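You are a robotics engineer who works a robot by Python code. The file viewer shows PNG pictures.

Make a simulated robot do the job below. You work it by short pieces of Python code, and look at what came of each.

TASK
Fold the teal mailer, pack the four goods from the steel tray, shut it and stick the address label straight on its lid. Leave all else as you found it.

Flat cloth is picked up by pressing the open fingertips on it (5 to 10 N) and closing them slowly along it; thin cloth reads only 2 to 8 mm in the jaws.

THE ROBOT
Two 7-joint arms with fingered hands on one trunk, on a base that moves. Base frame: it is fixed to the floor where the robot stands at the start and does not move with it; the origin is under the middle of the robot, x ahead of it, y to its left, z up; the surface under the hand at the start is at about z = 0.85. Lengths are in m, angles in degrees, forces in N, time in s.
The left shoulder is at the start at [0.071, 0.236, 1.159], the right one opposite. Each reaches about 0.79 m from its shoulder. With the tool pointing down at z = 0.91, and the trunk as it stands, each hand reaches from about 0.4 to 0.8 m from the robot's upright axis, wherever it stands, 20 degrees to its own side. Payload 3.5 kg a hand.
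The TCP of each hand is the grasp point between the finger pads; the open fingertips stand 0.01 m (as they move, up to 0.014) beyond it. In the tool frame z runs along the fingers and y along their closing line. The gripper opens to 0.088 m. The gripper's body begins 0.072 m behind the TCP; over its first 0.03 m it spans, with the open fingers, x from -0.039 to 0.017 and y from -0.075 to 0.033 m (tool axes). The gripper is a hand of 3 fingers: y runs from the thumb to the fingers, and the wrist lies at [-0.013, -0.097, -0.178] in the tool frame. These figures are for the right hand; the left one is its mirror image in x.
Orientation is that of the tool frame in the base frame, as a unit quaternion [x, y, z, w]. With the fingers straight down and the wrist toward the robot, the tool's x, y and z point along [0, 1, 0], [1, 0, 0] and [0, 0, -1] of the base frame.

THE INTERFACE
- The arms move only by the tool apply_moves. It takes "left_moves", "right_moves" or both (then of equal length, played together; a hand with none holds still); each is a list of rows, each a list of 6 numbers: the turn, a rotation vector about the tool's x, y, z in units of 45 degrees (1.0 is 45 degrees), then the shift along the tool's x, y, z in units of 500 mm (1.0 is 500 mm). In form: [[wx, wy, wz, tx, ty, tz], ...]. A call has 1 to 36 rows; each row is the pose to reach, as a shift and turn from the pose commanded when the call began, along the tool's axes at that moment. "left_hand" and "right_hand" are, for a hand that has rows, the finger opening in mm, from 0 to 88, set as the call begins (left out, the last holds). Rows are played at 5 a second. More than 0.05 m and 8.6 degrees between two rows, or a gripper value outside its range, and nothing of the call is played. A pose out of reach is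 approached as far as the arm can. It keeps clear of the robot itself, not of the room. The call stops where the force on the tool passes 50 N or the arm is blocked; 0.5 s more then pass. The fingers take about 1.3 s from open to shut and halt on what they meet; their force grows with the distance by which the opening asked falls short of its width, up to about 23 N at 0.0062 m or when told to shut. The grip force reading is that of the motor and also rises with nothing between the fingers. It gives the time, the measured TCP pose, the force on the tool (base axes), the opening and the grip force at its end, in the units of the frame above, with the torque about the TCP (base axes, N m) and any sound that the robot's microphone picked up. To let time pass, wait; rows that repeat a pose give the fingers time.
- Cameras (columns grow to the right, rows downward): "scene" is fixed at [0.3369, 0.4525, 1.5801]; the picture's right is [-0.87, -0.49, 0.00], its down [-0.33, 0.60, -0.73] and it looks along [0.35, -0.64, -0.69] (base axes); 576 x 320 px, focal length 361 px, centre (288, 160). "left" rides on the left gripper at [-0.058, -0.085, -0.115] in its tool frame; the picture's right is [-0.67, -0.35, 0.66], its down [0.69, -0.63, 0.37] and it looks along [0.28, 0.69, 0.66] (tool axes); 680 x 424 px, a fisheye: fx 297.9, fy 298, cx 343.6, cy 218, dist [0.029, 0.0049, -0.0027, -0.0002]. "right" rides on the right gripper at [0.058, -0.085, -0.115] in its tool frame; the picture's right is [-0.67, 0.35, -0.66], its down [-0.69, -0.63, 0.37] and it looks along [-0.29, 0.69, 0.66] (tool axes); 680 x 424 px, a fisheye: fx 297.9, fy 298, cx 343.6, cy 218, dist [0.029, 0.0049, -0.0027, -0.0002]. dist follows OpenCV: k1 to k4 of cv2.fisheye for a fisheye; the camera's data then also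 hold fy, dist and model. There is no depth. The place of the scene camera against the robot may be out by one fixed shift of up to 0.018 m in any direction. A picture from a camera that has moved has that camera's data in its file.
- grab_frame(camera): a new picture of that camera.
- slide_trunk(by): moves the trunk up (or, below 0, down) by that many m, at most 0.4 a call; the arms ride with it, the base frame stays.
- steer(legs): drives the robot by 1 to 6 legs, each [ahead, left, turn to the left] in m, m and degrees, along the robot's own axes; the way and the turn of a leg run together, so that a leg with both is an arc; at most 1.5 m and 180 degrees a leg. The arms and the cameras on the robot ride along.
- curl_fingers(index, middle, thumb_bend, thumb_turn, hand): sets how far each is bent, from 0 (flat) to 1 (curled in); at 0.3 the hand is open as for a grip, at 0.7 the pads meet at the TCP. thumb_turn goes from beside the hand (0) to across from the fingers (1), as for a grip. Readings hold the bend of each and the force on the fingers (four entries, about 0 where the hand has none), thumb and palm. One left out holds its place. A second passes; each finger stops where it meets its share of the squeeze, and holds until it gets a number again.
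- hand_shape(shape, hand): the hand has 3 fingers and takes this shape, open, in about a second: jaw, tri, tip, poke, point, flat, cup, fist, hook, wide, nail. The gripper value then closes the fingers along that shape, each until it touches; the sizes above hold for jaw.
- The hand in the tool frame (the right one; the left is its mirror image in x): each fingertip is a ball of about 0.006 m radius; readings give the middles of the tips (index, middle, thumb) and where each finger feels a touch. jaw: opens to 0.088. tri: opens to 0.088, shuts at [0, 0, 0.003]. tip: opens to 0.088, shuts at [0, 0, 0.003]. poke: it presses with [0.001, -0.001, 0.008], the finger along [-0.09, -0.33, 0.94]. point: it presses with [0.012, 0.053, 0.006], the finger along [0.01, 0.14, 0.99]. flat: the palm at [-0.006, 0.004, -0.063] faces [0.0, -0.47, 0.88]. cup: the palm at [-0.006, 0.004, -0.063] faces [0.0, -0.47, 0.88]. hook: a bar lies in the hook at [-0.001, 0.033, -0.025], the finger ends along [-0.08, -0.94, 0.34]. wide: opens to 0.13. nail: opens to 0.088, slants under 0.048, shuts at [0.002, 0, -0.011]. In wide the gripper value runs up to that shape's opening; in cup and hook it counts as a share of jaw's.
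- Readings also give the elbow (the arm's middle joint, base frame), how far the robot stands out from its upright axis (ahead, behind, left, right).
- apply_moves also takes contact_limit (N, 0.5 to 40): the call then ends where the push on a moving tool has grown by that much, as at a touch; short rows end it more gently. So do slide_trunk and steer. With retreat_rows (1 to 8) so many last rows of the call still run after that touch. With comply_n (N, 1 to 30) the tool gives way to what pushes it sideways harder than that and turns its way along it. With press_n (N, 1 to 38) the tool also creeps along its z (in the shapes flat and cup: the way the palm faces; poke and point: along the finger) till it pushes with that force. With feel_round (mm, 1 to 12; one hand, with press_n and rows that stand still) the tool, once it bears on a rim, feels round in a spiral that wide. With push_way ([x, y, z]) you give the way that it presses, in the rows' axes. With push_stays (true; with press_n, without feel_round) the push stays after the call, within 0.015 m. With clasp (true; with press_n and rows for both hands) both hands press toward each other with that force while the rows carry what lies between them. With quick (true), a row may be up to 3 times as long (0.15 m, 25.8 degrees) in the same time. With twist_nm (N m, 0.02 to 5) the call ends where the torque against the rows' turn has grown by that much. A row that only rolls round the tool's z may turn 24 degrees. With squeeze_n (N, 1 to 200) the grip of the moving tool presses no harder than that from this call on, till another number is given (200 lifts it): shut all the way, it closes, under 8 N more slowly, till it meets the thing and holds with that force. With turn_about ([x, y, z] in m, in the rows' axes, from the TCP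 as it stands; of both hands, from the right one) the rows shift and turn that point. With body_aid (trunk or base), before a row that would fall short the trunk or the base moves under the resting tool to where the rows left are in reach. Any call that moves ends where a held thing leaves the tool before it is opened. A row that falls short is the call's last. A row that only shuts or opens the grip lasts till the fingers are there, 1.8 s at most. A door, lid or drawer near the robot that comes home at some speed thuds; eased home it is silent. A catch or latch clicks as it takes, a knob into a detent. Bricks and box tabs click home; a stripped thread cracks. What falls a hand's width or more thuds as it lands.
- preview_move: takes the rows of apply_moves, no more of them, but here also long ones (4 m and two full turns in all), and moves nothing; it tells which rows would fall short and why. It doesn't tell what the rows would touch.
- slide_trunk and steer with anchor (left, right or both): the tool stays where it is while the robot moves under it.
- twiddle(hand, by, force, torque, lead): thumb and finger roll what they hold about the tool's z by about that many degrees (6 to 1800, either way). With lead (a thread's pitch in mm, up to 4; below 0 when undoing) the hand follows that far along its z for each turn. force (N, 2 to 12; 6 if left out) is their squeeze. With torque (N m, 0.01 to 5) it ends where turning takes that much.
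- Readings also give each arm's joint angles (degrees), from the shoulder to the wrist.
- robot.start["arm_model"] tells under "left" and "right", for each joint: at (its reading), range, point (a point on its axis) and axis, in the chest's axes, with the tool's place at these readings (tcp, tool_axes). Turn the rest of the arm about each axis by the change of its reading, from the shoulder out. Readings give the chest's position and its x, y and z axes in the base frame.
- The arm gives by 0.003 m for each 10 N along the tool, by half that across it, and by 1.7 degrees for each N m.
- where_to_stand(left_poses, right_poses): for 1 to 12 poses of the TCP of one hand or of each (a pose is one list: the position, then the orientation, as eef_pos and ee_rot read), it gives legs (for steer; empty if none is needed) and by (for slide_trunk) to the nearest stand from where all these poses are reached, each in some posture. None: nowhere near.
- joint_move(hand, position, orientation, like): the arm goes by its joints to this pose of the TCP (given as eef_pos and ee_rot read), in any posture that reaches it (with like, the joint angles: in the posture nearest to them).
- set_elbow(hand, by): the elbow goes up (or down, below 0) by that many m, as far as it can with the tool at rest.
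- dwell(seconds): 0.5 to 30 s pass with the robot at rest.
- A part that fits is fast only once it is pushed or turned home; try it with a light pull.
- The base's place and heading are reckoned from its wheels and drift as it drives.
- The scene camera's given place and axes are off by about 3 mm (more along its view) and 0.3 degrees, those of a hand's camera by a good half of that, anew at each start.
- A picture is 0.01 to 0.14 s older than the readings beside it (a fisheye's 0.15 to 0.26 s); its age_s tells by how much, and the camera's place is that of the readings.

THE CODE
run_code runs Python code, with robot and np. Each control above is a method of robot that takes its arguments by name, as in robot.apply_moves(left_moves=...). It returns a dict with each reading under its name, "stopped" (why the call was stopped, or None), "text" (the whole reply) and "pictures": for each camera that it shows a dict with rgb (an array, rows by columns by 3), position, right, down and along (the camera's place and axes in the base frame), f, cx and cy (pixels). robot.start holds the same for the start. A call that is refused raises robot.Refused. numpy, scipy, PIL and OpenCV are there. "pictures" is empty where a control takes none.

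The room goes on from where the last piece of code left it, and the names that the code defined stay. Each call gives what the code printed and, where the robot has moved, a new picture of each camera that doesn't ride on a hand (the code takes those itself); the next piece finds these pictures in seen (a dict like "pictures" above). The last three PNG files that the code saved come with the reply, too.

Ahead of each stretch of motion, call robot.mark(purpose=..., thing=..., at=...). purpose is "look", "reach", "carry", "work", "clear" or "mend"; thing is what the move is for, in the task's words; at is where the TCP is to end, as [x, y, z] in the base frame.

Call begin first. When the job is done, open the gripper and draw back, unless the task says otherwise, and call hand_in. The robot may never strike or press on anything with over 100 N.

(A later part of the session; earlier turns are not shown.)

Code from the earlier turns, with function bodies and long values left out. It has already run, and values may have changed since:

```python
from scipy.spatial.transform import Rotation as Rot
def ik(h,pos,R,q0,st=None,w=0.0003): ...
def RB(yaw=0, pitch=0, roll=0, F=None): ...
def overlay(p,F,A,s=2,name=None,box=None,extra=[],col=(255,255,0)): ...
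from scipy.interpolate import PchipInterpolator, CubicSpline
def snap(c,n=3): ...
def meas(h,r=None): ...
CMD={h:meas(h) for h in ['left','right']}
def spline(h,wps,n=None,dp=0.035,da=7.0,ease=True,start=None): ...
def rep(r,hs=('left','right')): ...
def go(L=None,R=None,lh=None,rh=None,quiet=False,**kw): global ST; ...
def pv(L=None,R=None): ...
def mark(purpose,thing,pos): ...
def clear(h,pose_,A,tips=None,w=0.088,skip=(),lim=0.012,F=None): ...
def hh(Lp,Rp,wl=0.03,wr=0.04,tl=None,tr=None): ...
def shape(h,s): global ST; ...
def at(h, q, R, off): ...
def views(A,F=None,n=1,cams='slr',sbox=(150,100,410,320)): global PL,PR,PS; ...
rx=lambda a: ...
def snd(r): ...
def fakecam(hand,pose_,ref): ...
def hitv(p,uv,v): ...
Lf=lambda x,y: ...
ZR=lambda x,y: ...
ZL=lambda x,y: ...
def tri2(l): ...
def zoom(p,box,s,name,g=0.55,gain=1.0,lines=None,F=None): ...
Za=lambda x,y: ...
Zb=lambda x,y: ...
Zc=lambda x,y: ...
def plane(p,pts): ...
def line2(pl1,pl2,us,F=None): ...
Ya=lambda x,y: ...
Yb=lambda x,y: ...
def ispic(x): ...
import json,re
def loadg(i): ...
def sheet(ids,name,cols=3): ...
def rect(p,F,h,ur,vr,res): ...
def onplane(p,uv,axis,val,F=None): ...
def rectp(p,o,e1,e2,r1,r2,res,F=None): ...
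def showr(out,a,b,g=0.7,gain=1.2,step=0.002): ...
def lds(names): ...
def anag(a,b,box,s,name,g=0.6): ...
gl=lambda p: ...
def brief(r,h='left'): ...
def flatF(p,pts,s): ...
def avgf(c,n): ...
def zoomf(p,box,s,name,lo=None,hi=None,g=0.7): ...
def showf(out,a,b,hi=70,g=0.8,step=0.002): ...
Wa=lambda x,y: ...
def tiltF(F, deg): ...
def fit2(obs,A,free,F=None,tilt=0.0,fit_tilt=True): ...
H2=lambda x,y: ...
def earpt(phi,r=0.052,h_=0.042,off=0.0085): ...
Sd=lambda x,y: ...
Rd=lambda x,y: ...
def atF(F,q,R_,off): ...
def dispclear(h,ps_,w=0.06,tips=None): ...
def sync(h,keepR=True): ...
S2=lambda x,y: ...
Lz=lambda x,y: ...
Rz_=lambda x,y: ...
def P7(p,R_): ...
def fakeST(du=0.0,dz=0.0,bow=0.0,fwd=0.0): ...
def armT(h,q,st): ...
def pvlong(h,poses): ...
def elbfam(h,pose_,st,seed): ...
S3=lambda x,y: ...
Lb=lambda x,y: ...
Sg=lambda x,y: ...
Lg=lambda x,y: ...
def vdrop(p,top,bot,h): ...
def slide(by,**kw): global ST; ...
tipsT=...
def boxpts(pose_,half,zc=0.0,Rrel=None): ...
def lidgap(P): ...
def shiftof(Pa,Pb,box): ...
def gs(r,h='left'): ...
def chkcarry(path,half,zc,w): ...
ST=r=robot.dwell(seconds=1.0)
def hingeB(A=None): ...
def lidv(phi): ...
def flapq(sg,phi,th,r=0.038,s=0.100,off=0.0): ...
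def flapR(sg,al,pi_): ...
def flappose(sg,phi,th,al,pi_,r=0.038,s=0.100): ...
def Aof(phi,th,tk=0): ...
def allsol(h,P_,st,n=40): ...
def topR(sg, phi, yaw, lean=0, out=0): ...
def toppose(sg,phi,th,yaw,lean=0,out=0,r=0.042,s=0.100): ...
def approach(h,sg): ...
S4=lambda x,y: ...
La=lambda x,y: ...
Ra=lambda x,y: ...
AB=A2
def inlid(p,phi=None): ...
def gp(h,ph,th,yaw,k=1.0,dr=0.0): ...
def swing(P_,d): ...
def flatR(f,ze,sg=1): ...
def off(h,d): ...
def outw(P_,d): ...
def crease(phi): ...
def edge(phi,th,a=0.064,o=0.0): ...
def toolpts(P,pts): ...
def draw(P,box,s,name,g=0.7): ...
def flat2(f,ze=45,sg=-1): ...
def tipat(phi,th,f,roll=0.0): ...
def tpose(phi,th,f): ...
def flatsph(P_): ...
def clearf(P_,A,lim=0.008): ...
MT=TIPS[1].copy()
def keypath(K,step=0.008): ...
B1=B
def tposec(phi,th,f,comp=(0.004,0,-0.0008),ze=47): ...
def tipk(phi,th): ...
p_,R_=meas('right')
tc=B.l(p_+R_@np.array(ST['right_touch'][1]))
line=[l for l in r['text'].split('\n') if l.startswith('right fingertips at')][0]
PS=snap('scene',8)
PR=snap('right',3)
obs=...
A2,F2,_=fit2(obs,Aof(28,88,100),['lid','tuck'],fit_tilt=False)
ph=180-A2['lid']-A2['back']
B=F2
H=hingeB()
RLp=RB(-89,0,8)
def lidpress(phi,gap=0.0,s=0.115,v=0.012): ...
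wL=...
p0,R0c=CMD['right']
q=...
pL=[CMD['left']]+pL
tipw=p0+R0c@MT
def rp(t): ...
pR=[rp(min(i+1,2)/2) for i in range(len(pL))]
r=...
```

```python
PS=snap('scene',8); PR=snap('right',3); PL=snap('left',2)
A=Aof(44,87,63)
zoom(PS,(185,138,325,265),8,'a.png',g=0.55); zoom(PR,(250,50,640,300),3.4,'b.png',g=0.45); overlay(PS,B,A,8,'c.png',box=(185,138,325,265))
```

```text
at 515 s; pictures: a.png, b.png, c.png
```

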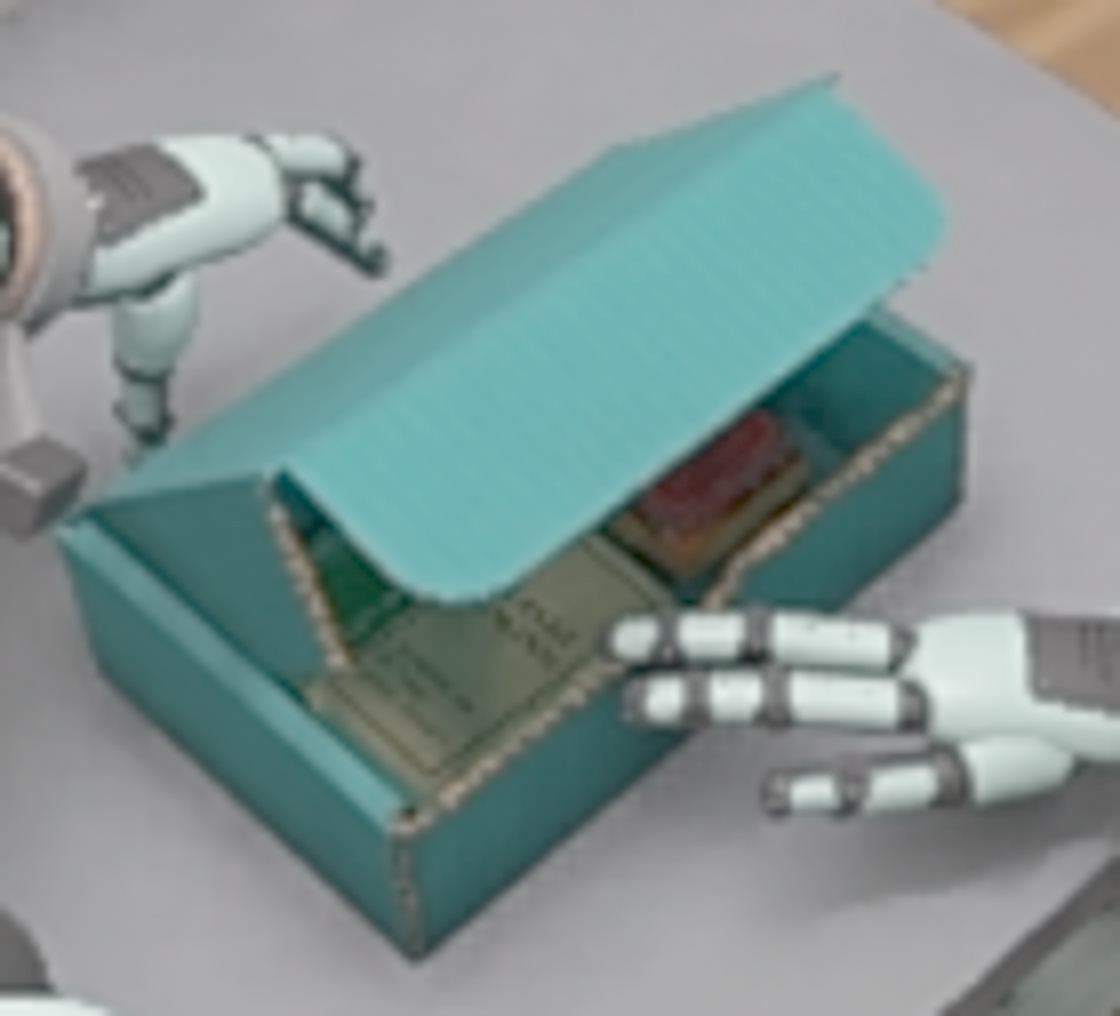

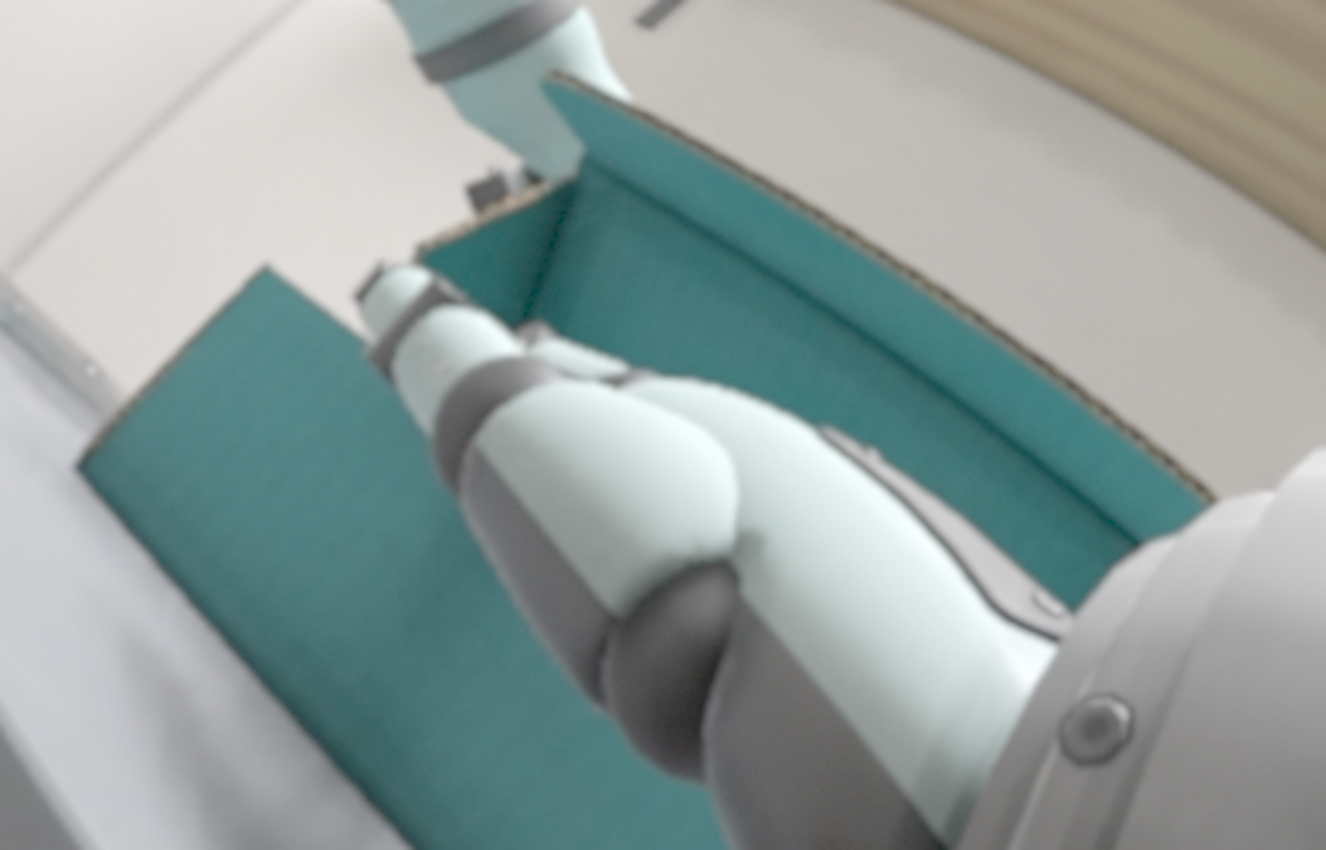

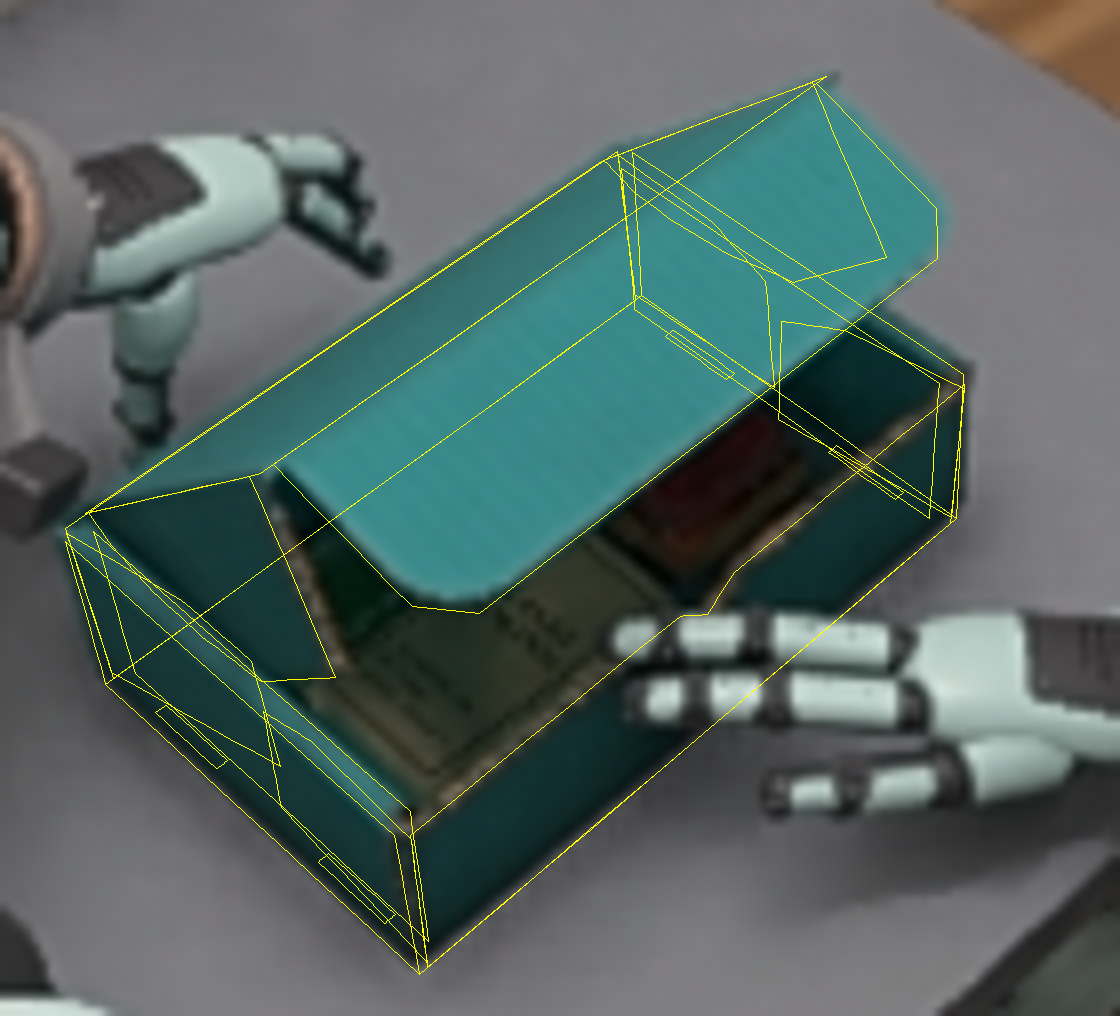

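```python
AB.update(Aof(43.5,87,60))
VG=0.026
def grip(phi,th,a=0.042,gt=0.0,gf=0.002,w=0.066,comp=0.0):
    sv,nv=lidv(phi); t=np.radians(th); D=w+0.012
    ts=0.144+a*np.cos(t)+(0.0075+gt)*np.sin(t)-comp; tn=-a*np.sin(t)+(0.0075+gt)*np.cos(t)
    fn=0.0075+gf; fs=ts-np.sqrt(D*D-(fn-tn)**2)
    Tt=H+ts*sv+tn*nv; Ff=H+fs*sv+fn*nv; y=(Ff-Tt)/D; x=np.array([0,1.,0]); z=np.cross(x,y)
    R_=B.R@np.stack([x,y,z],1); return (B.w((Tt+Ff)/2+[0,VG,0])-R_@np.array([0,0,0.0025]),R_)
pre=grip(43.5,60,a=0.040,gt=0.005,gf=0.005)
hov=(pre[0]+B.R@np.array([0.0,0,0.052]),RB(0,-6,0))
stopL=(B.w([0.0925,0.027,0.043]),B1.R@B.R.T@RB(-88,15,5))
print('stop',clear('left',stopL,AB,w=0.08,lim=0.012))
tipw=CMD['right'][0]+CMD['right'][1]@MT; t0=B.l(tipw)
wR=[at(None,t0+[-0.004,0,0.010],flat2(-5,43.5),MT),at(None,(-0.112,0.03,0.115),flat2(-16,38),MT),at(None,(-0.112,0.026,0.185),flat2(-30,24),MT),at(None,(-0.04,0.022,0.225),flat2(-44,10),MT),hov]
pR=spline('right',wR,dp=0.03); pL=spline('left',[(B.w([0.097,0.027,0.047]),stopL[1]),stopL],n=8); pL=pL+[pL[-1]]*(len(pR)-8); print(len(pR))
q=np.array(ST['right_joint angles'],float)
for i,x in enumerate(pR):
    q,e,a_=ik('right',*x,q,ST); print(i,B.l(x[0]+x[1]@MT).round(3),clearf(x,AB,0.015),round(e,1),q.round(),armT('right',q,ST)[1])
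print('hover jaw',clear('right',hov,AB,w=0.088,lim=0.02),hh(stopL,hov,0.08,0.088))
for k,kw in [((43.5,60),dict(a=0.040,gt=0.005,gf=0.005)),((40,80),dict(a=0.041)),((35,102),{}),((32,103),{}),((24,102),{}),((20.5,101),{})]:
    x=grip(*k,**kw); q,e,a_=ik('right',*x,q,ST)
    print(k,B.l(x[0]).round(3),'pitch',np.degrees(np.arctan2((B.R.T@x[1])[0,2],-(B.R.T@x[1])[2,2])).round(1),'thumb',B.l(x[0]+x[1]@np.array([0,-0.039,0.002])).round(3),clear('right',x,Aof(k[0],88,k[1]),w=0.066,lim=0.008),hh(stopL,x,0.08,0.066),q.round(),round(e,1))
pv(L=pL,R=pR);
```

```text
stop {'back/f0b': 0, 'back/f0tip': 1, 'back/tha': 3, 'back/thb': 2, 'back/thtip': 8, 'lid/f0a': 11, 'lid/f0b': -1, 'lid/f0tip': 1, 'lid/tha': 3, 'lid/thb': 2}
15
0 [-0.078  0.034  0.083] ({'front/f1': 6}, ('flange', 34)) 0.0 [ -3.  20. -34. 114.  41. -25. -13.] [-0.481 -0.307  0.081]
1 [-0.09   0.033  0.093] ({}, ('flange', 55)) 0.0 [ -7.  16. -32. 120.  38. -34.  -8.] [-0.505 -0.289  0.078]
2 [-0.104  0.032  0.104] ({}, ('flange', 80)) 0.0 [-12.  12. -31. 126.  36. -44.  -2.] [-0.53  -0.269  0.078]
3 [-0.112  0.03   0.117] ({}, ('flange', 106)) 0.0 [-14.   8. -30. 132.  33. -55.   5.] [-0.543 -0.246  0.078]
4 [-0.114  0.028  0.137] ({}, ('f1', 131)) 0.0 [-16.   0. -31. 137.  29. -69.  12.] [-0.549 -0.206  0.078]
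5 [-0.114  0.027  0.16 ] ({}, ('f1', 154)) 0.0 [-17. -11. -33. 142.  25. -86.  16.] [-0.549 -0.148  0.087]
6 [-0.113  0.026  0.181] ({}, ('f1', 175)) 10.2 [ -15.  -21.  -37.  142.   18. -100.   22.] [-0.53  -0.096  0.101]
7 [-0.103  0.026  0.199] ({}, ('f1', 193)) 5.8 [  -2.  -21.  -38.  142.   22. -121.   43.] [-0.473 -0.096  0.094]
8 [-0.079  0.025  0.216] ({}, ('f1', 210)) 0.0 [  14.  -21.  -33.  139.   36. -144.   66.] [-0.406 -0.094  0.102]
9 [-0.051  0.023  0.225] ({}, ('f1', 219)) 1.5 [  26.  -21.  -27.  131.   52. -162.   86.] [-0.355 -0.089  0.12 ]
10 [-0.027  0.022  0.225] ({}, ('f1', 219)) 4.9 [  31.  -21.  -24.  125.   52. -162.   88.] [-0.334 -0.087  0.131]
11 [-0.004  0.021  0.225] ({}, ('f1', 219)) 4.7 [  36.  -21.  -20.  119.   52. -162.   88.] [-0.315 -0.084  0.143]
12 [0.02  0.02  0.224] ({}, ('f1', 218)) 3.3 [  41.  -21.  -16.  113.   52. -162.   89.] [-0.297 -0.08   0.157]
13 [0.041 0.018 0.223] ({}, ('f1', 217)) 0.5 [  46.  -21.  -13.  106.   51. -162.   89.] [-0.281 -0.077  0.172]
14 [0.061 0.017 0.222] ({}, ('f1', 216)) 0.0 [  50.  -19.  -11.  100.   51. -160.   90.] [-0.264 -0.082  0.184]
hover jaw {} (75, 'flange', 'f0tip')
(43.5, 60) [-0.029  0.026  0.164] pitch -11.9 thumb [-0.068  0.026  0.17 ] {'lid/f0tip': 6, 'lid/f1tip': 6, 'tuck/thtip': 7} (57, 'palm', 'f0b') [  47.  -15.  -14.   95.   52. -153.   88.] 0.0
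(40, 80) [-0.029  0.026  0.143] pitch -1.5 thumb [-0.068  0.026  0.142] {'lid/f0tip': 3, 'lid/f1tip': 3, 'tuck/thtip': 2} (53, 'palm', 'f0b') [  42.   -5.  -27.  102.   44. -136.   87.] 0.0
(35, 102) [-0.025  0.026  0.123] pitch 6.9 thumb [-0.063  0.026  0.117] {'lid/f0tip': 3, 'lid/f1tip': 3, 'tuck/thtip': 2} (46, 'palm', 'f0b') [  40.    2.  -37.  105.   35. -122.   87.] 0.0
(32, 103) [-0.027  0.026  0.118] pitch 9.9 thumb [-0.065  0.026  0.109] {'lid/f0tip': 3, 'lid/f1tip': 3, 'tuck/thtip': 2} (49, 'f0a', 'f1tip') [  39.    4.  -40.  106.   32. -119.   88.] 0.0
(24, 102) [-0.033  0.026  0.103] pitch 17.9 thumb [-0.07   0.026  0.089] {'lid/f0tip': 3, 'lid/f1tip': 3, 'tuck/thtip': 2} (57, 'f0a', 'f0tip') [  37.    9.  -48.  109.   21. -111.   92.] 0.0
(20.5, 101) [-0.036  0.026  0.096] pitch 21.5 thumb [-0.071  0.026  0.08 ] {'front/thtip': 6, 'lid/f0tip': 3, 'lid/f1tip': 3, 'tuck/thtip': 2} (60, 'f0a', 'f1tip') [  36.   11.  -52.  110.   16. -108.   94.] 0.0
preview: right hand would fall short: row 7, 8, 9, 10, 11, 12, 13, 14, 15 (row 7: the arm would meet the robot's body; short by 0.017 m and 4.0 degrees; another posture of the arm reaches the last pose; with body_aid the robot looks for a place from which the rows are in reach)
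left fingertips at the last pose, as now bent (base frame): [[0.776, -0.033, 0.904], [0.789, -0.036, 0.905], [0.802, 0.054, 0.881]]
right fingertips at the last pose, as now bent (base frame): [[0.755, 0.027, 1.078], [0.758, 0.007, 1.073], [0.73, 0.057, 1.101]]
at 515 s; pictures: scene
```

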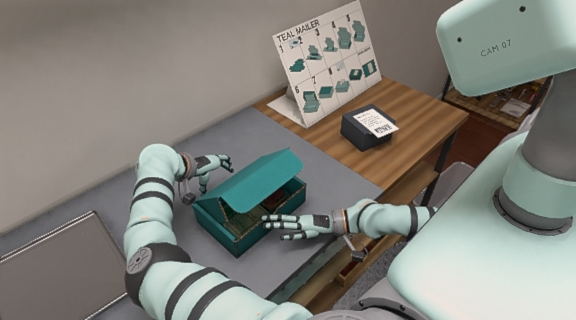

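```python
from scipy.optimize import brentq
PSI,RHO=12,22
def jawtips(w): y=w/2+0.006; return np.array([[0.005,y,0.003],[-0.009,y,0.003],[0,-y,0.002]])
def Rg(al): return B.R@Rot.from_euler('y',-al,degrees=True).as_matrix()@B.R.T@RB(PSI,0,-RHO)
print((B.R.T@Rg(0)).round(2),(B.R.T@Rg(20)).round(2))
def gripT(Tt,phi,gf,w):
    sv,nv=lidv(phi); tp=jawtips(w)
    def pose(al): R_=Rg(al); return (B.w(Tt)-R_@tp[2],R_)
    def f(al): p,R_=pose(al); return ((B.l(p+tp[:2]@R_.T)-H)@nv).min()-(0.0075+gf)
    al=brentq(f,-45,50); return pose(al)+(al,)
def grip(phi,th,a=0.042,gt=0.0,gf=0.002,w=0.066,comp=0.0):
    sv,nv=lidv(phi); t=np.radians(th)
    ts=0.144+a*np.cos(t)+(0.0075+gt)*np.sin(t)-comp; tn=-a*np.sin(t)+(0.0075+gt)*np.cos(t)
    return gripT(H+ts*sv+tn*nv+[0,VG,0],phi,gf,w)[:2]
pre=grip(43.5,60,a=0.040,gt=0.005,gf=0.005)
hov=(pre[0]+B.R@np.array([0.0,-0.005,0.050]),Rg(0))
wR=[at(None,t0+[-0.004,0,0.010],flat2(-5,45),MT),at(None,(-0.106,0.018,0.108),flat2(-9,52),MT),at(None,(-0.108,0.0,0.170),flat2(-12,55),MT),at(None,(-0.055,0.01,0.215),flat2(-20,48),MT),hov]
pR=spline('right',wR,dp=0.03); pL=spline('left',[(B.w([0.097,0.027,0.047]),stopL[1]),stopL],n=8); pL=pL+[pL[-1]]*(len(pR)-8); print(len(pR))
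q=np.array(ST['right_joint angles'],float)
for i,x in enumerate(pR):
    q,e,a_=ik('right',*x,q,ST); s0,e0,w0=armT('right',q,ST); print(i,B.l(x[0]+x[1]@MT).round(3),clearf(x,AB,0.015),round(e,1),q.round(),e0,np.linalg.norm(w0-s0).round(3))
print('hover jaw',clear('right',hov,AB,w=0.088,lim=0.02),hh(stopL,hov,0.08,0.088))
for k,kw in [((43.5,60),dict(a=0.040,gt=0.005,gf=0.005)),((40,80),dict(a=0.041)),((35,102),{}),((32,103),{}),((24,102),{}),((20.5,101),{})]:
    x=grip(*k,**kw); q,e,a_=ik('right',*x,q,ST)
    print(k,B.l(x[0]).round(3),'tips',B.l(x[0]+jawtips(0.066)@x[1].T).round(3).tolist(),clear('right',x,Aof(k[0],88,k[1]),w=0.066,lim=0.008),hh(stopL,x,0.08,0.066),q.round(),round(e,1))
pv(L=pL,R=pR);
print(pvlong('right',pR+[pre,grip(40,80),grip(35,102),grip(28,102),grip(20.5,101)]))
```

```text
[[-0.19  0.98  0.08]
 [ 0.91  0.21 -0.37]
 [-0.37  0.   -0.93]] [[-0.05  0.92  0.39]
 [ 0.91  0.21 -0.37]
 [-0.42  0.33 -0.84]]
19
0 [-0.079  0.034  0.083] ({'front/f1': 6}, ('flange', 32)) 0.0 [ -1.  23. -36. 113.  44. -23. -13.] [-0.468 -0.321  0.085] 0.371
1 [-0.092  0.029  0.094] ({}, ('flange', 46)) 0.0 [ -0.  27. -36. 117.  48. -25. -11.] [-0.466 -0.343  0.094] 0.354
2 [-0.105  0.019  0.105] ({}, ('flange', 61)) 0.0 [  1.  33. -37. 121.  54. -26. -10.] [-0.458 -0.371  0.109] 0.34
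3 [-0.107  0.011  0.123] ({}, ('flange', 80)) 0.0 [  2.  37. -35. 124.  57. -29.  -6.] [-0.45  -0.387  0.118] 0.325
4 [-0.108  0.003  0.147] ({'tuck/f1': 13}, ('flange', 105)) 0.0 [  4.  40. -33. 128.  60. -33.  -2.] [-0.442 -0.4    0.128] 0.308
5 [-0.108 -0.     0.171] ({}, ('flange', 130)) 0.0 [  6.  42. -31. 132.  63. -37.   4.] [-0.431 -0.408  0.136] 0.294
6 [-0.092  0.002  0.191] ({}, ('flange', 158)) 0.0 [  9.  38. -28. 134.  60. -48.  17.] [-0.414 -0.395  0.129] 0.282
7 [-0.066  0.008  0.21 ] ({}, ('flange', 184)) 0.0 [ 15.  35. -27. 134.  59. -58.  29.] [-0.38  -0.379  0.128] 0.283
8 [-0.047  0.013  0.218] ({}, ('flange', 203)) 0.0 [ 20.  33. -27. 134.  58. -68.  40.] [-0.351 -0.363  0.129] 0.284
9 [-0.032  0.019  0.223] ({}, ('f1', 217)) 0.0 [ 27.  30. -29. 134.  56. -81.  50.] [-0.32  -0.344  0.135] 0.285
10 [-0.017  0.024  0.228] ({}, ('f1', 222)) 0.0 [ 33.  27. -31. 132.  56. -93.  59.] [-0.289 -0.324  0.145] 0.291
11 [-0.002  0.029  0.232] ({}, ('f1', 226)) 0.0 [  39.   24.  -33.  130.   58. -105.   67.] [-0.262 -0.301  0.157] 0.303
12 [0.011 0.033 0.235] ({}, ('f1', 229)) 0.0 [  44.   20.  -35.  126.   60. -116.   73.] [-0.241 -0.277  0.17 ] 0.318
13 [0.022 0.037 0.236] ({}, ('f1', 230)) 0.0 [  49.   17.  -36.  122.   63. -126.   80.] [-0.225 -0.254  0.183] 0.335
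14 [0.033 0.039 0.237] ({}, ('f0', 231)) 0.0 [  53.   14.  -38.  118.   66. -136.   86.] [-0.213 -0.232  0.194] 0.354
15 [0.041 0.042 0.237] ({}, ('f0', 230)) 0.0 [  56.   11.  -39.  113.   70. -144.   92.] [-0.203 -0.214  0.207] 0.373
16 [0.048 0.043 0.236] ({}, ('f0', 228)) 0.0 [  60.   10.  -41.  108.   75. -151.   99.] [-0.195 -0.199  0.221] 0.391
17 [0.053 0.045 0.235] ({}, ('f0', 226)) 0.0 [  63.    8.  -42.  104.   80. -158.  105.] [-0.19  -0.184  0.23 ] 0.409
18 [0.058 0.046 0.233] ({}, ('f0', 224)) 0.0 [  68.    9.  -46.  100.   88. -162.  114.] [-0.178 -0.182  0.254] 0.423
hover jaw {} (70, 'flange', 'f0tip')
(43.5, 60) [-0.03   0.035  0.165] tips [[0.006, 0.046, 0.155], [0.009, 0.034, 0.16], [-0.068, 0.026, 0.169]] {'lid/f0tip': 6, 'tuck/thtip': 6} (50, 'flange', 'f0b') [  65.    7.  -47.   92.   82. -150.  103.] 0.0
(40, 80) [-0.03   0.035  0.145] tips [[0.007, 0.046, 0.141], [0.01, 0.034, 0.147], [-0.068, 0.026, 0.141]] {'lid/f0tip': 3, 'tuck/thtip': 1} (50, 'flange', 'f0b') [  62.   10.  -55.   98.   65. -141.  101.] 0.0
(35, 102) [-0.026  0.035  0.125] tips [[0.012, 0.046, 0.128], [0.013, 0.034, 0.133], [-0.063, 0.026, 0.116]] {'lid/f0tip': 3, 'tuck/thtip': 1} (48, 'flange', 'f0b') [  62.   13.  -63.  100.   54. -133.  104.] 0.0
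(32, 103) [-0.028  0.035  0.119] tips [[0.009, 0.046, 0.124], [0.011, 0.034, 0.129], [-0.065, 0.026, 0.108]] {'lid/f0tip': 3, 'tuck/thtip': 1} (51, 'flange', 'f0b') [  61.   13.  -66.  101.   50. -132.  105.] 0.0
(24, 102) [-0.035  0.035  0.104] tips [[0.002, 0.046, 0.114], [0.002, 0.034, 0.12], [-0.069, 0.026, 0.088]] {'lid/f0tip': 3, 'tuck/thtip': 1} (56, 'cam', 'f0a') [  60.   13.  -73.  102.   40. -132.  111.] 0.0
(20.5, 101) [-0.037  0.035  0.098] tips [[-0.002, 0.046, 0.109], [-0.001, 0.034, 0.115], [-0.071, 0.026, 0.08]] {'front/thtip': 6, 'lid/f0tip': 3, 'tuck/thtip': 1} (57, 'cam', 'f0a') [  59.   13.  -76.  102.   36. -131.  113.] 0.0
preview: every row is in reach
left fingertips at the last pose, as now bent (base frame): [[0.776, -0.033, 0.904], [0.789, -0.036, 0.905], [0.802, 0.054, 0.881]]
right fingertips at the last pose, as now bent (base frame): [[0.754, 0.055, 1.081], [0.761, 0.036, 1.085], [0.721, 0.085, 1.09]]
every row is in reach
at 515 s; pictures: scene
```

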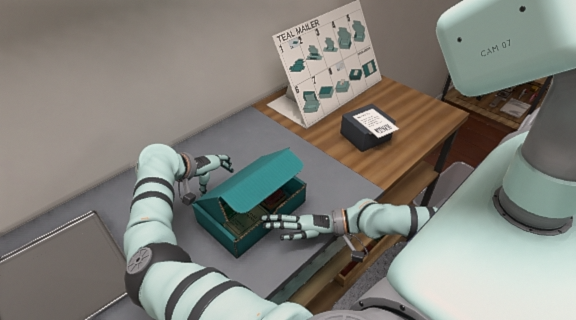

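```python
RHO=-22
print((B.R.T@Rg(0)).round(2))
pre=grip(43.5,60,a=0.040,gt=0.005,gf=0.005)
hov=(pre[0]+B.R@np.array([0.0,-0.010,0.048]),Rg(0))
wR=[at(None,t0+[-0.004,0,0.010],flat2(-5,45),MT),at(None,(-0.108,0.018,0.108),flat2(-9,50),MT),at(None,(-0.110,0.003,0.170),flat2(-12,52),MT),at(None,(-0.055,0.012,0.215),flat2(-20,46),MT),hov]
pR=spline('right',wR,dp=0.032); pL=spline('left',[(B.w([0.097,0.027,0.047]),stopL[1]),stopL],n=8); pL=pL+[pL[-1]]*(len(pR)-8); print(len(pR))
q=np.array(ST['right_joint angles'],float)
for i,x in enumerate(pR):
    q,e,a_=ik('right',*x,q,ST); s0,e0,w0=armT('right',q,ST); print(i,B.l(x[0]+x[1]@MT).round(3),clearf(x,AB,0.015),round(e,1),q.round(),e0,np.linalg.norm(w0-s0).round(3))
print('hover jaw',clear('right',hov,AB,w=0.088,lim=0.02),hh(stopL,hov,0.08,0.088))
for k,kw in [((43.5,60),dict(a=0.040,gt=0.005,gf=0.005)),((40,80),dict(a=0.041)),((35,102),{}),((32,103),{}),((24,102),{}),((20.5,101),{})]:
    x=grip(*k,**kw); q,e,a_=ik('right',*x,q,ST)
    print(k,B.l(x[0]).round(3),'tips',B.l(x[0]+jawtips(0.066)@x[1].T).round(3).tolist(),clear('right',x,Aof(k[0],88,k[1]),w=0.066,lim=0.008),hh(stopL,x,0.08,0.066),q.round(),round(e,1))
pv(L=pL,R=pR);
print(pvlong('right',pR+[pre,grip(40,80),grip(35,102),grip(28,102),grip(20.5,101)]))
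```

```text
[[-0.19  0.98 -0.08]
 [ 0.91  0.21  0.37]
 [ 0.37  0.   -0.93]]
15
0 [-0.079  0.034  0.083] ({'front/f1': 6}, ('flange', 33)) 0.0 [ -1.  23. -36. 113.  44. -23. -13.] [-0.469 -0.321  0.085] 0.37
1 [-0.094  0.028  0.094] ({}, ('flange', 48)) 0.0 [ -2.  26. -36. 118.  47. -26. -11.] [-0.473 -0.339  0.092] 0.351
2 [-0.108  0.019  0.107] ({}, ('flange', 65)) 0.0 [ -1.  31. -35. 122.  51. -29.  -8.] [-0.471 -0.362  0.103] 0.333
3 [-0.11   0.011  0.128] ({}, ('flange', 88)) 0.0 [ -1.  33. -33. 127.  53. -33.  -4.] [-0.467 -0.372  0.109] 0.315
4 [-0.11   0.004  0.155] ({}, ('flange', 116)) 0.0 [  0.  35. -30. 131.  56. -39.   3.] [-0.459 -0.382  0.115] 0.295
5 [-0.106  0.003  0.179] ({}, ('flange', 143)) 0.0 [  3.  35. -28. 135.  56. -47.  12.] [-0.446 -0.38   0.115] 0.278
6 [-0.083  0.007  0.199] ({}, ('flange', 171)) 0.0 [  9.  32. -26. 136.  56. -58.  24.] [-0.413 -0.366  0.111] 0.274
7 [-0.056  0.012  0.214] ({}, ('flange', 194)) 0.0 [ 16.  29. -25. 135.  57. -67.  35.] [-0.375 -0.351  0.113] 0.28
8 [-0.033  0.015  0.221] ({}, ('flange', 214)) 0.0 [ 22.  27. -25. 133.  58. -78.  46.] [-0.341 -0.336  0.119] 0.287
9 [-0.012  0.017  0.227] ({}, ('f1', 221)) 0.0 [ 29.  25. -26. 130.  61. -87.  57.] [-0.309 -0.321  0.13 ] 0.298
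10 [0.007 0.02  0.23 ] ({}, ('f1', 224)) 0.0 [ 35.  23. -26. 127.  64. -95.  67.] [-0.281 -0.307  0.144] 0.313
11 [0.024 0.022 0.232] ({}, ('f1', 226)) 0.0 [  40.   22.  -27.  123.   67. -102.   75.] [-0.257 -0.294  0.159] 0.33
12 [0.038 0.024 0.231] ({}, ('f1', 225)) 0.0 [  44.   21.  -27.  119.   70. -107.   81.] [-0.239 -0.282  0.173] 0.348
13 [0.051 0.026 0.228] ({}, ('f1', 222)) 0.0 [  48.   20.  -28.  115.   72. -110.   86.] [-0.226 -0.272  0.186] 0.365
14 [0.06  0.028 0.224] ({}, ('f1', 218)) 0.0 [  51.   19.  -28.  111.   74. -113.   90.] [-0.216 -0.262  0.195] 0.379
hover jaw {} (73, 'flange', 'f0tip')
(43.5, 60) [-0.03   0.033  0.165] tips [[0.006, 0.047, 0.159], [0.008, 0.034, 0.153], [-0.068, 0.026, 0.169]] {'lid/f1tip': 6, 'tuck/thtip': 6} (57, 'flange', 'f0b') [  49.   16.  -30.  103.   75. -111.   88.] 0.0
(40, 80) [-0.03   0.033  0.144] tips [[0.007, 0.047, 0.144], [0.01, 0.034, 0.139], [-0.068, 0.026, 0.141]] {'lid/f0tip': 5, 'lid/f1tip': 3, 'tuck/thtip': 1} (53, 'palm', 'f1b') [ 43.  17. -34. 109.  60. -99.  81.] 0.0
(35, 102) [-0.026  0.033  0.125] tips [[0.011, 0.047, 0.13], [0.014, 0.034, 0.126], [-0.063, 0.026, 0.116]] {'lid/f0tip': 5, 'lid/f1tip': 3, 'tuck/thb': 7, 'tuck/thtip': 1} (46, 'palm', 'f1b') [ 38.  19. -37. 111.  46. -88.  76.] 0.0
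(32, 103) [-0.028  0.033  0.119] tips [[0.008, 0.047, 0.126], [0.012, 0.034, 0.122], [-0.065, 0.026, 0.108]] {'lid/f0tip': 5, 'lid/f1tip': 3, 'tuck/thb': 7, 'tuck/thtip': 1} (48, 'palm', 'f1b') [ 36.  19. -39. 112.  41. -84.  75.] 0.0
(24, 102) [-0.034  0.033  0.104] tips [[0.001, 0.047, 0.116], [0.005, 0.034, 0.112], [-0.069, 0.026, 0.088]] {'lid/f0tip': 5, 'lid/f1tip': 3, 'tuck/thb': 7, 'tuck/thtip': 1} (57, 'f0a', 'f1b') [ 32.  21. -43. 114.  27. -74.  73.] 0.0
(20.5, 101) [-0.037  0.033  0.097] tips [[-0.003, 0.047, 0.112], [0.002, 0.034, 0.108], [-0.071, 0.026, 0.08]] {'front/thtip': 6, 'lid/f0tip': 5, 'lid/f1tip': 3, 'tuck/thb': 7, 'tuck/thtip': 1} (60, 'f0a', 'f1b') [ 30.  21. -44. 114.  20. -70.  72.] 0.0
preview: every row is in reach
left fingertips at the last pose, as now bent (base frame): [[0.776, -0.033, 0.904], [0.789, -0.036, 0.905], [0.802, 0.054, 0.881]]
right fingertips at the last pose, as now bent (base frame): [[0.752, 0.034, 1.087], [0.76, 0.017, 1.076], [0.719, 0.049, 1.113]]
every row is in reach
at 515 s; pictures: scene
```

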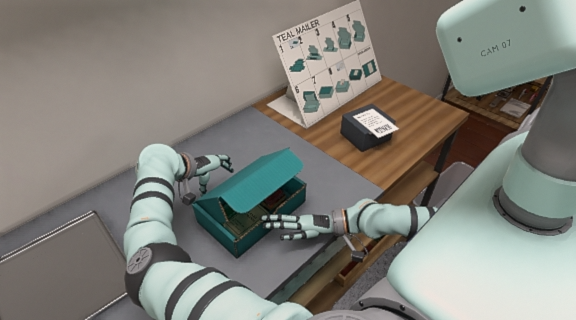

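```python
mark('mend','teal mailer tuck flap',pR[-1][0])
r=go(L=pL,R=pR); snd(r)
if not r['stopped']:
    r=shape('right','jaw')
    views(AB,n=3)
```

```text
L tcp [0.0927 0.0275 0.0412] err [ 0.2  0.5 -1.8] F [0.6 0.4 0.8] w 0.0803 g 0.0 ff [0.7, 0.1, 0.0, 0.0, 0.2, 0.0] 
   tips [[0.0882, -0.0176, 0.0495], [0.1023, -0.0178, 0.0503], [0.0936, 0.0734, 0.0265]] q [64, 22, -53, 43, 130, -66, -63] elb [-0.17  0.29  0.25]
R tcp [-0.0306  0.0229  0.2134] err [-0.6 -0.5  0.3] F [-0.5  0.6 -0.5] w 0.0002 g 0.0 ff [0.0, 0.1, 0.0, 0.0, 0.0, 0.1] 
   tips [[0.0483, 0.0414, 0.2364], [0.0595, 0.0277, 0.224], [0.0119, 0.049, 0.262]] q [50, 17, -27, 112, 74, -116, 91] elb [-0.23 -0.26  0.19]
t 518.3 | left_touch: [[-0.0114, 0.0402, -0.0181], -, -] | left joints allow a turn about the tool's z of: [10.0, -30.0] | right joints allow a turn about the tool's z of: [50.0, -140.0]
jaw [[0.0047, 0.0519, 0.0017], [-0.0098, 0.0505, 0.0041], [0.0088, -0.0427, 0.0027]] [0.28, 0.29, 0.32, 0.91] 0.0841
at 519 s; pictures: scene, a.png, b.png, c.png
```

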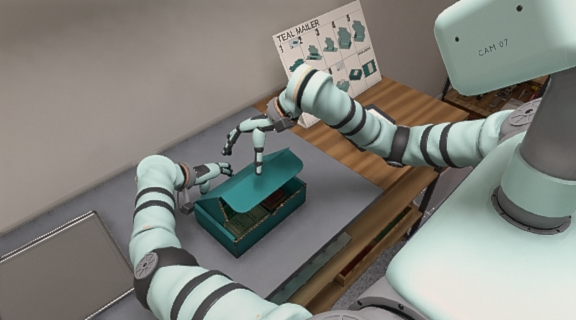

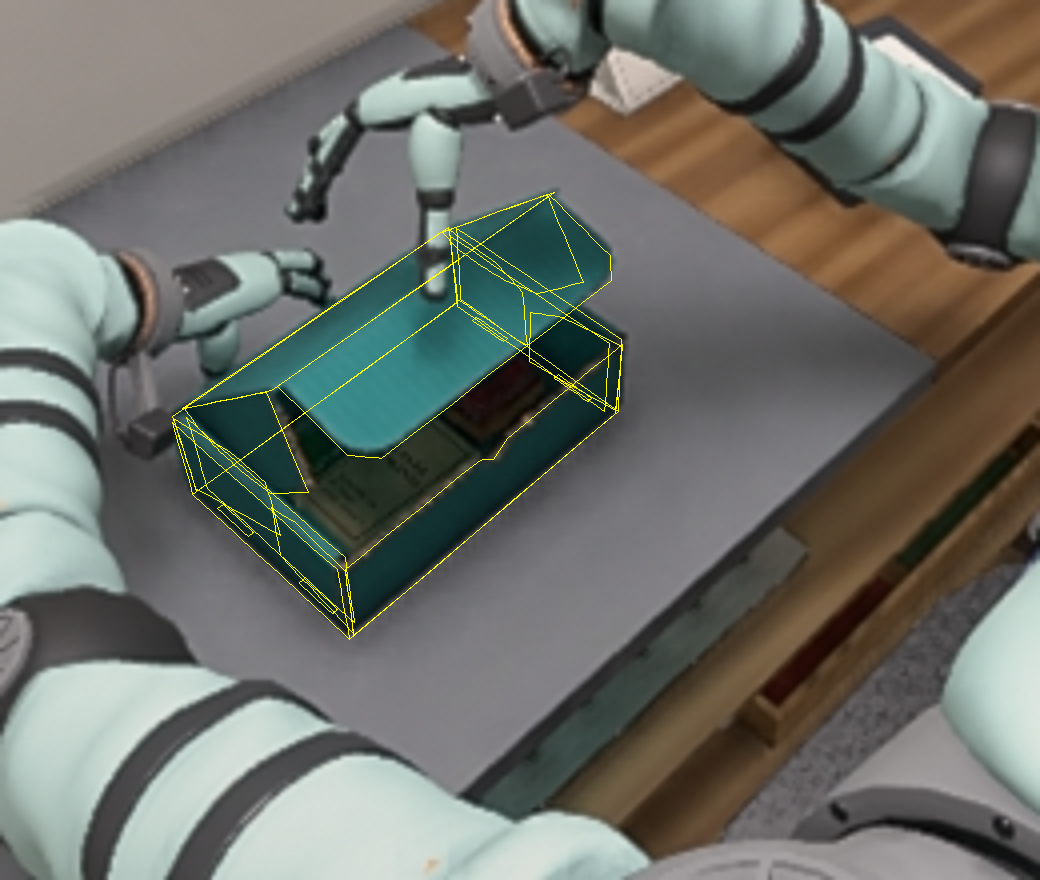

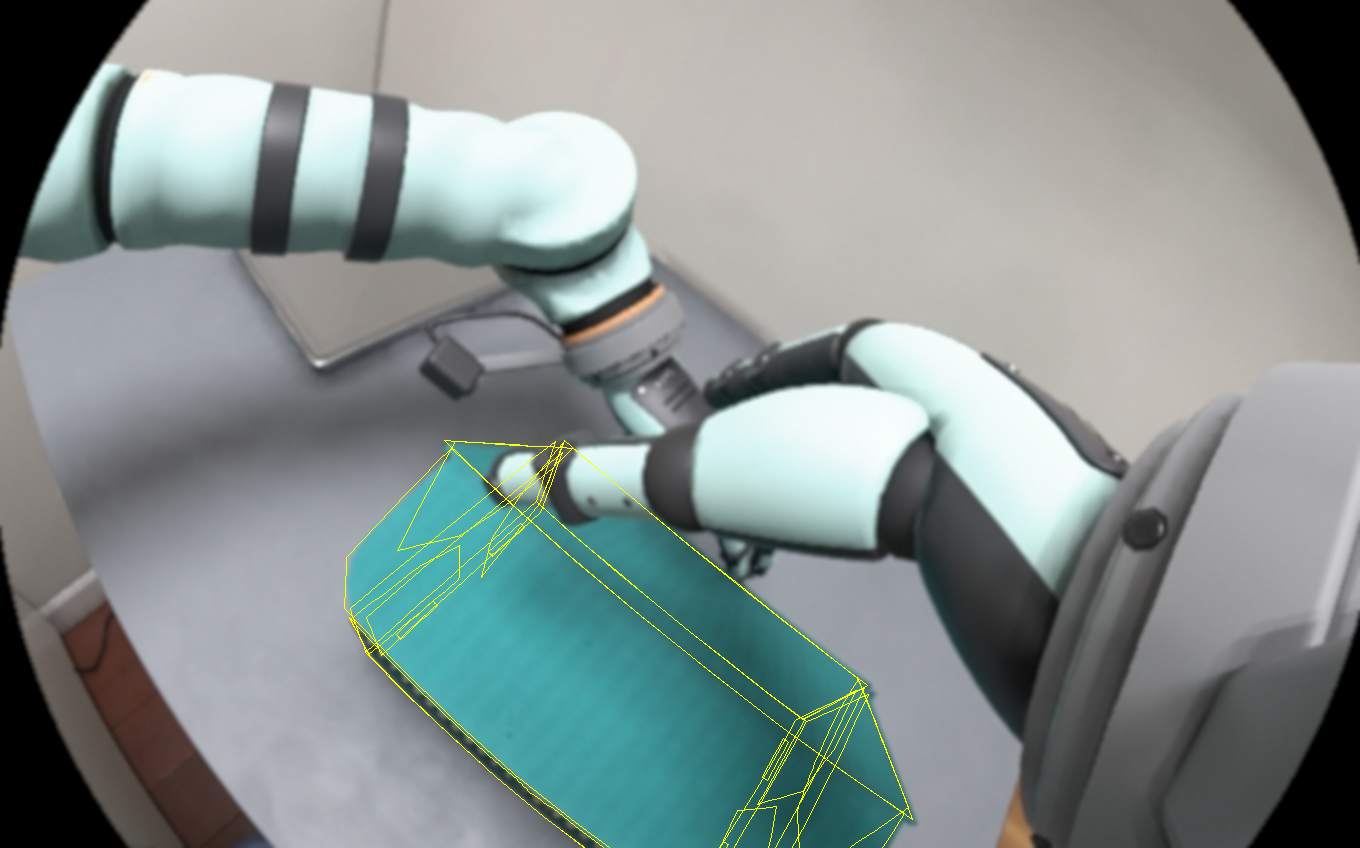

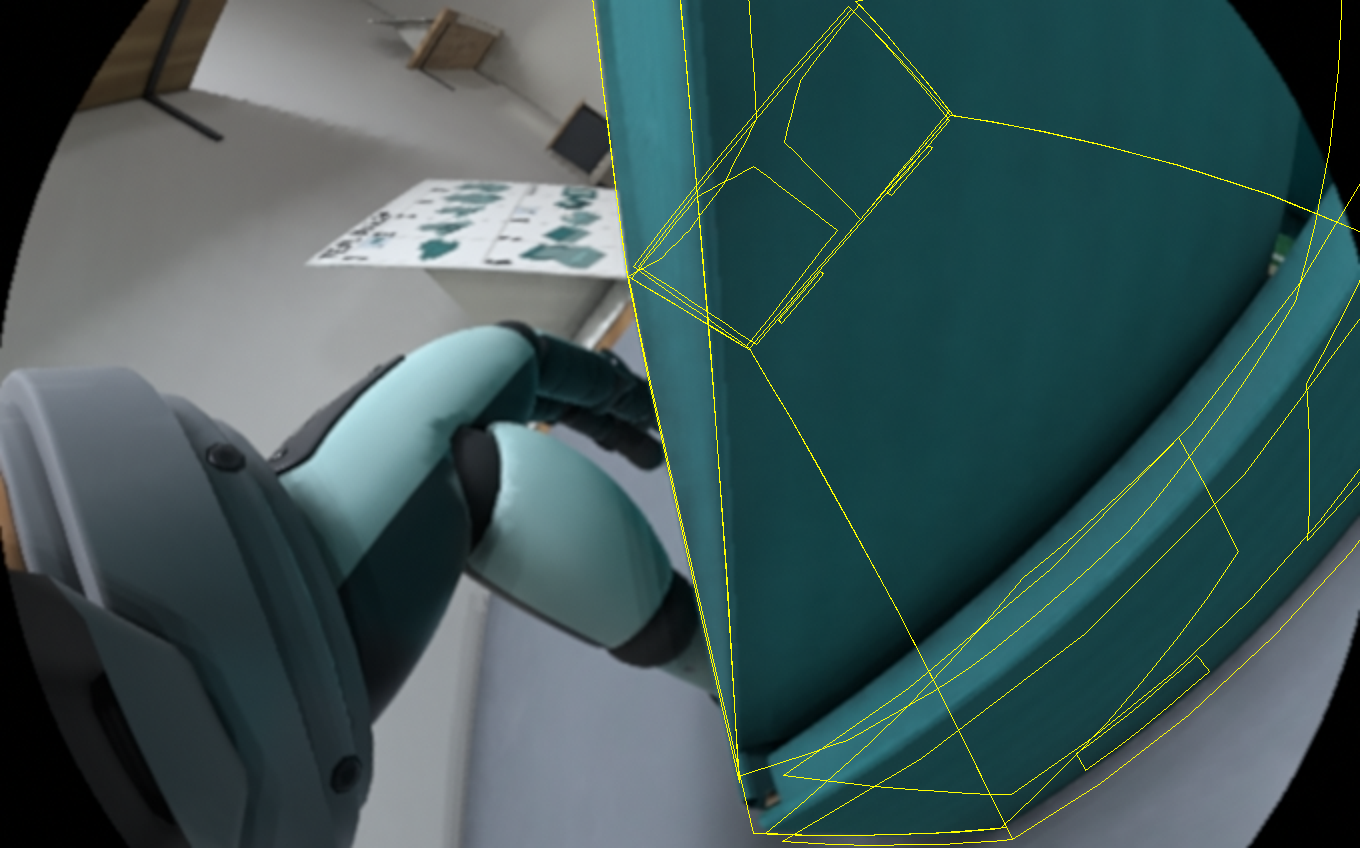

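```python
K=np.array([(43.5,60,0.040,0.005,0.005,0.0),(42,66,0.040,0.0,0.004,0.0005),(39.5,82,0.041,0,0.0025,0.002),(35.5,101,0.042,0,0.002,0.004),(32,103,0.042,0,0.002,0.0045)])
def gk(k): return grip(k[0],k[1],a=k[2],gt=k[3],gf=k[4],comp=k[5])
th_=np.array([B.l(gk(k)[0]+gk(k)[1]@jawtips(0.066)[2]) for k in K]); s=np.r_[0,np.cumsum(np.linalg.norm(np.diff(th_,axis=0),axis=1))]
fk_=PchipInterpolator(s,K,axis=0); n=11; KP=[fk_(s[-1]*i/n) for i in range(1,n+1)]
rowsR=spline('right',[gk(K[0])],n=4,ease=False)+[gk(k) for k in KP]
for k in KP[::2]: print(k.round(3),clear('right',gk(k),Aof(k[0],88,k[1]),w=0.066,lim=0.006))
r=pv(R=rowsR)
if 'every row' in r['text']:
    mark('work','teal mailer tuck flap: fold it in',rowsR[-1][0])
    r=go(R=rowsR,rh=66,quiet=True); rep(r); gs(r,'right'); snd(r)
    p_,R_=meas('right'); print('touch',[None if x is None else B.l(p_+R_@np.array(x)).round(4).tolist() for x in r.get('right_touch',[])])
    views(Aof(32,88,103),n=3)
```

```text
[4.2863e+01 6.2168e+01 4.0000e-02 2.0000e-03 5.0000e-03 0.0000e+00] {'lid/f1tip': 6, 'tuck/thtip': 3}
[4.1455e+01 6.9073e+01 4.0000e-02 0.0000e+00 4.0000e-03 1.0000e-03] {'lid/f1tip': 5, 'tuck/thtip': 1}
[3.9869e+01 7.9810e+01 4.1000e-02 0.0000e+00 3.0000e-03 2.0000e-03] {'lid/f1tip': 4, 'tuck/thtip': 0}
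[3.8136e+01 9.0816e+01 4.2000e-02 0.0000e+00 2.0000e-03 3.0000e-03] {'lid/f0tip': 5, 'lid/f1tip': 4, 'tuck/thtip': -2}
[3.59960e+01 1.00169e+02 4.20000e-02 0.00000e+00 2.00000e-03 4.00000e-03] {'lid/f0tip': 5, 'lid/f1tip': 3, 'tuck/thb': 4, 'tuck/thtip': -2}
[3.20e+01 1.03e+02 4.20e-02 0.00e+00 2.00e-03 5.00e-03] {'lid/f0tip': 5, 'lid/f1tip': 3, 'lid/tha': 5, 'tuck/tha': 5, 'tuck/thb': 3, 'tuck/thtip': -3}
preview: every row is in reach
right fingertips at the last pose, as now bent (base frame): [[0.73, 0.046, 0.98], [0.73, 0.034, 0.972], [0.638, 0.053, 0.959]]
L tcp [0.0923 0.0275 0.0416] err [-0.2  0.5 -1.4] F [ 1.6  0.4 -0.5] w 0.0803 g 0.0 ff [1.3, 0.0, 0.0, 0.0, 0.4, 0.0] 
   tips [[0.0877, -0.0176, 0.0499], [0.1018, -0.0178, 0.0507], [0.0935, 0.0721, 0.028]] q [65, 22, -53, 42, 130, -66, -63] elb [-0.17  0.28  0.26]
R tcp [-0.0264  0.0339  0.1162] err [-2.5  0.5 -0.3] F [-3.5  1.3  2.8] w 0.0672 g 0.0 ff [0.0, 0.0, 0.1, 0.0, 4.3, 0.1] 
   tips [[0.0093, 0.0481, 0.123], [0.0131, 0.0355, 0.1187], [-0.0641, 0.027, 0.1037]] q [35, 17, -37, 112, 41, -86, 72] elb [-0.29 -0.27  0.13]
t 522.7 | left_touch: [[-0.0113, 0.0406, -0.0171], -, [-0.0093, -0.0364, -0.037]] | right_touch: [-, -, [-0.0015, -0.0377, 0.0039]] | right joints allow a turn about the tool's z of: [40.0, -280.0]
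522.7 None 0.0672 0.0 [0.0, 0.0, 0.1, 0.0, 4.3, 0.1] [-3.1, 2.1, 2.8] touch [None, None, [-0.0015, -0.0377, 0.0039]] tips [[0.0053, 0.0385, 0.0036], [-0.0085, 0.0385, 0.0035], [0.0, -0.0401, 0.004]]
touch [None, None, [-0.0614, 0.0261, 0.1039]]
at 523 s; pictures: scene, a.png, b.png, c.png
```

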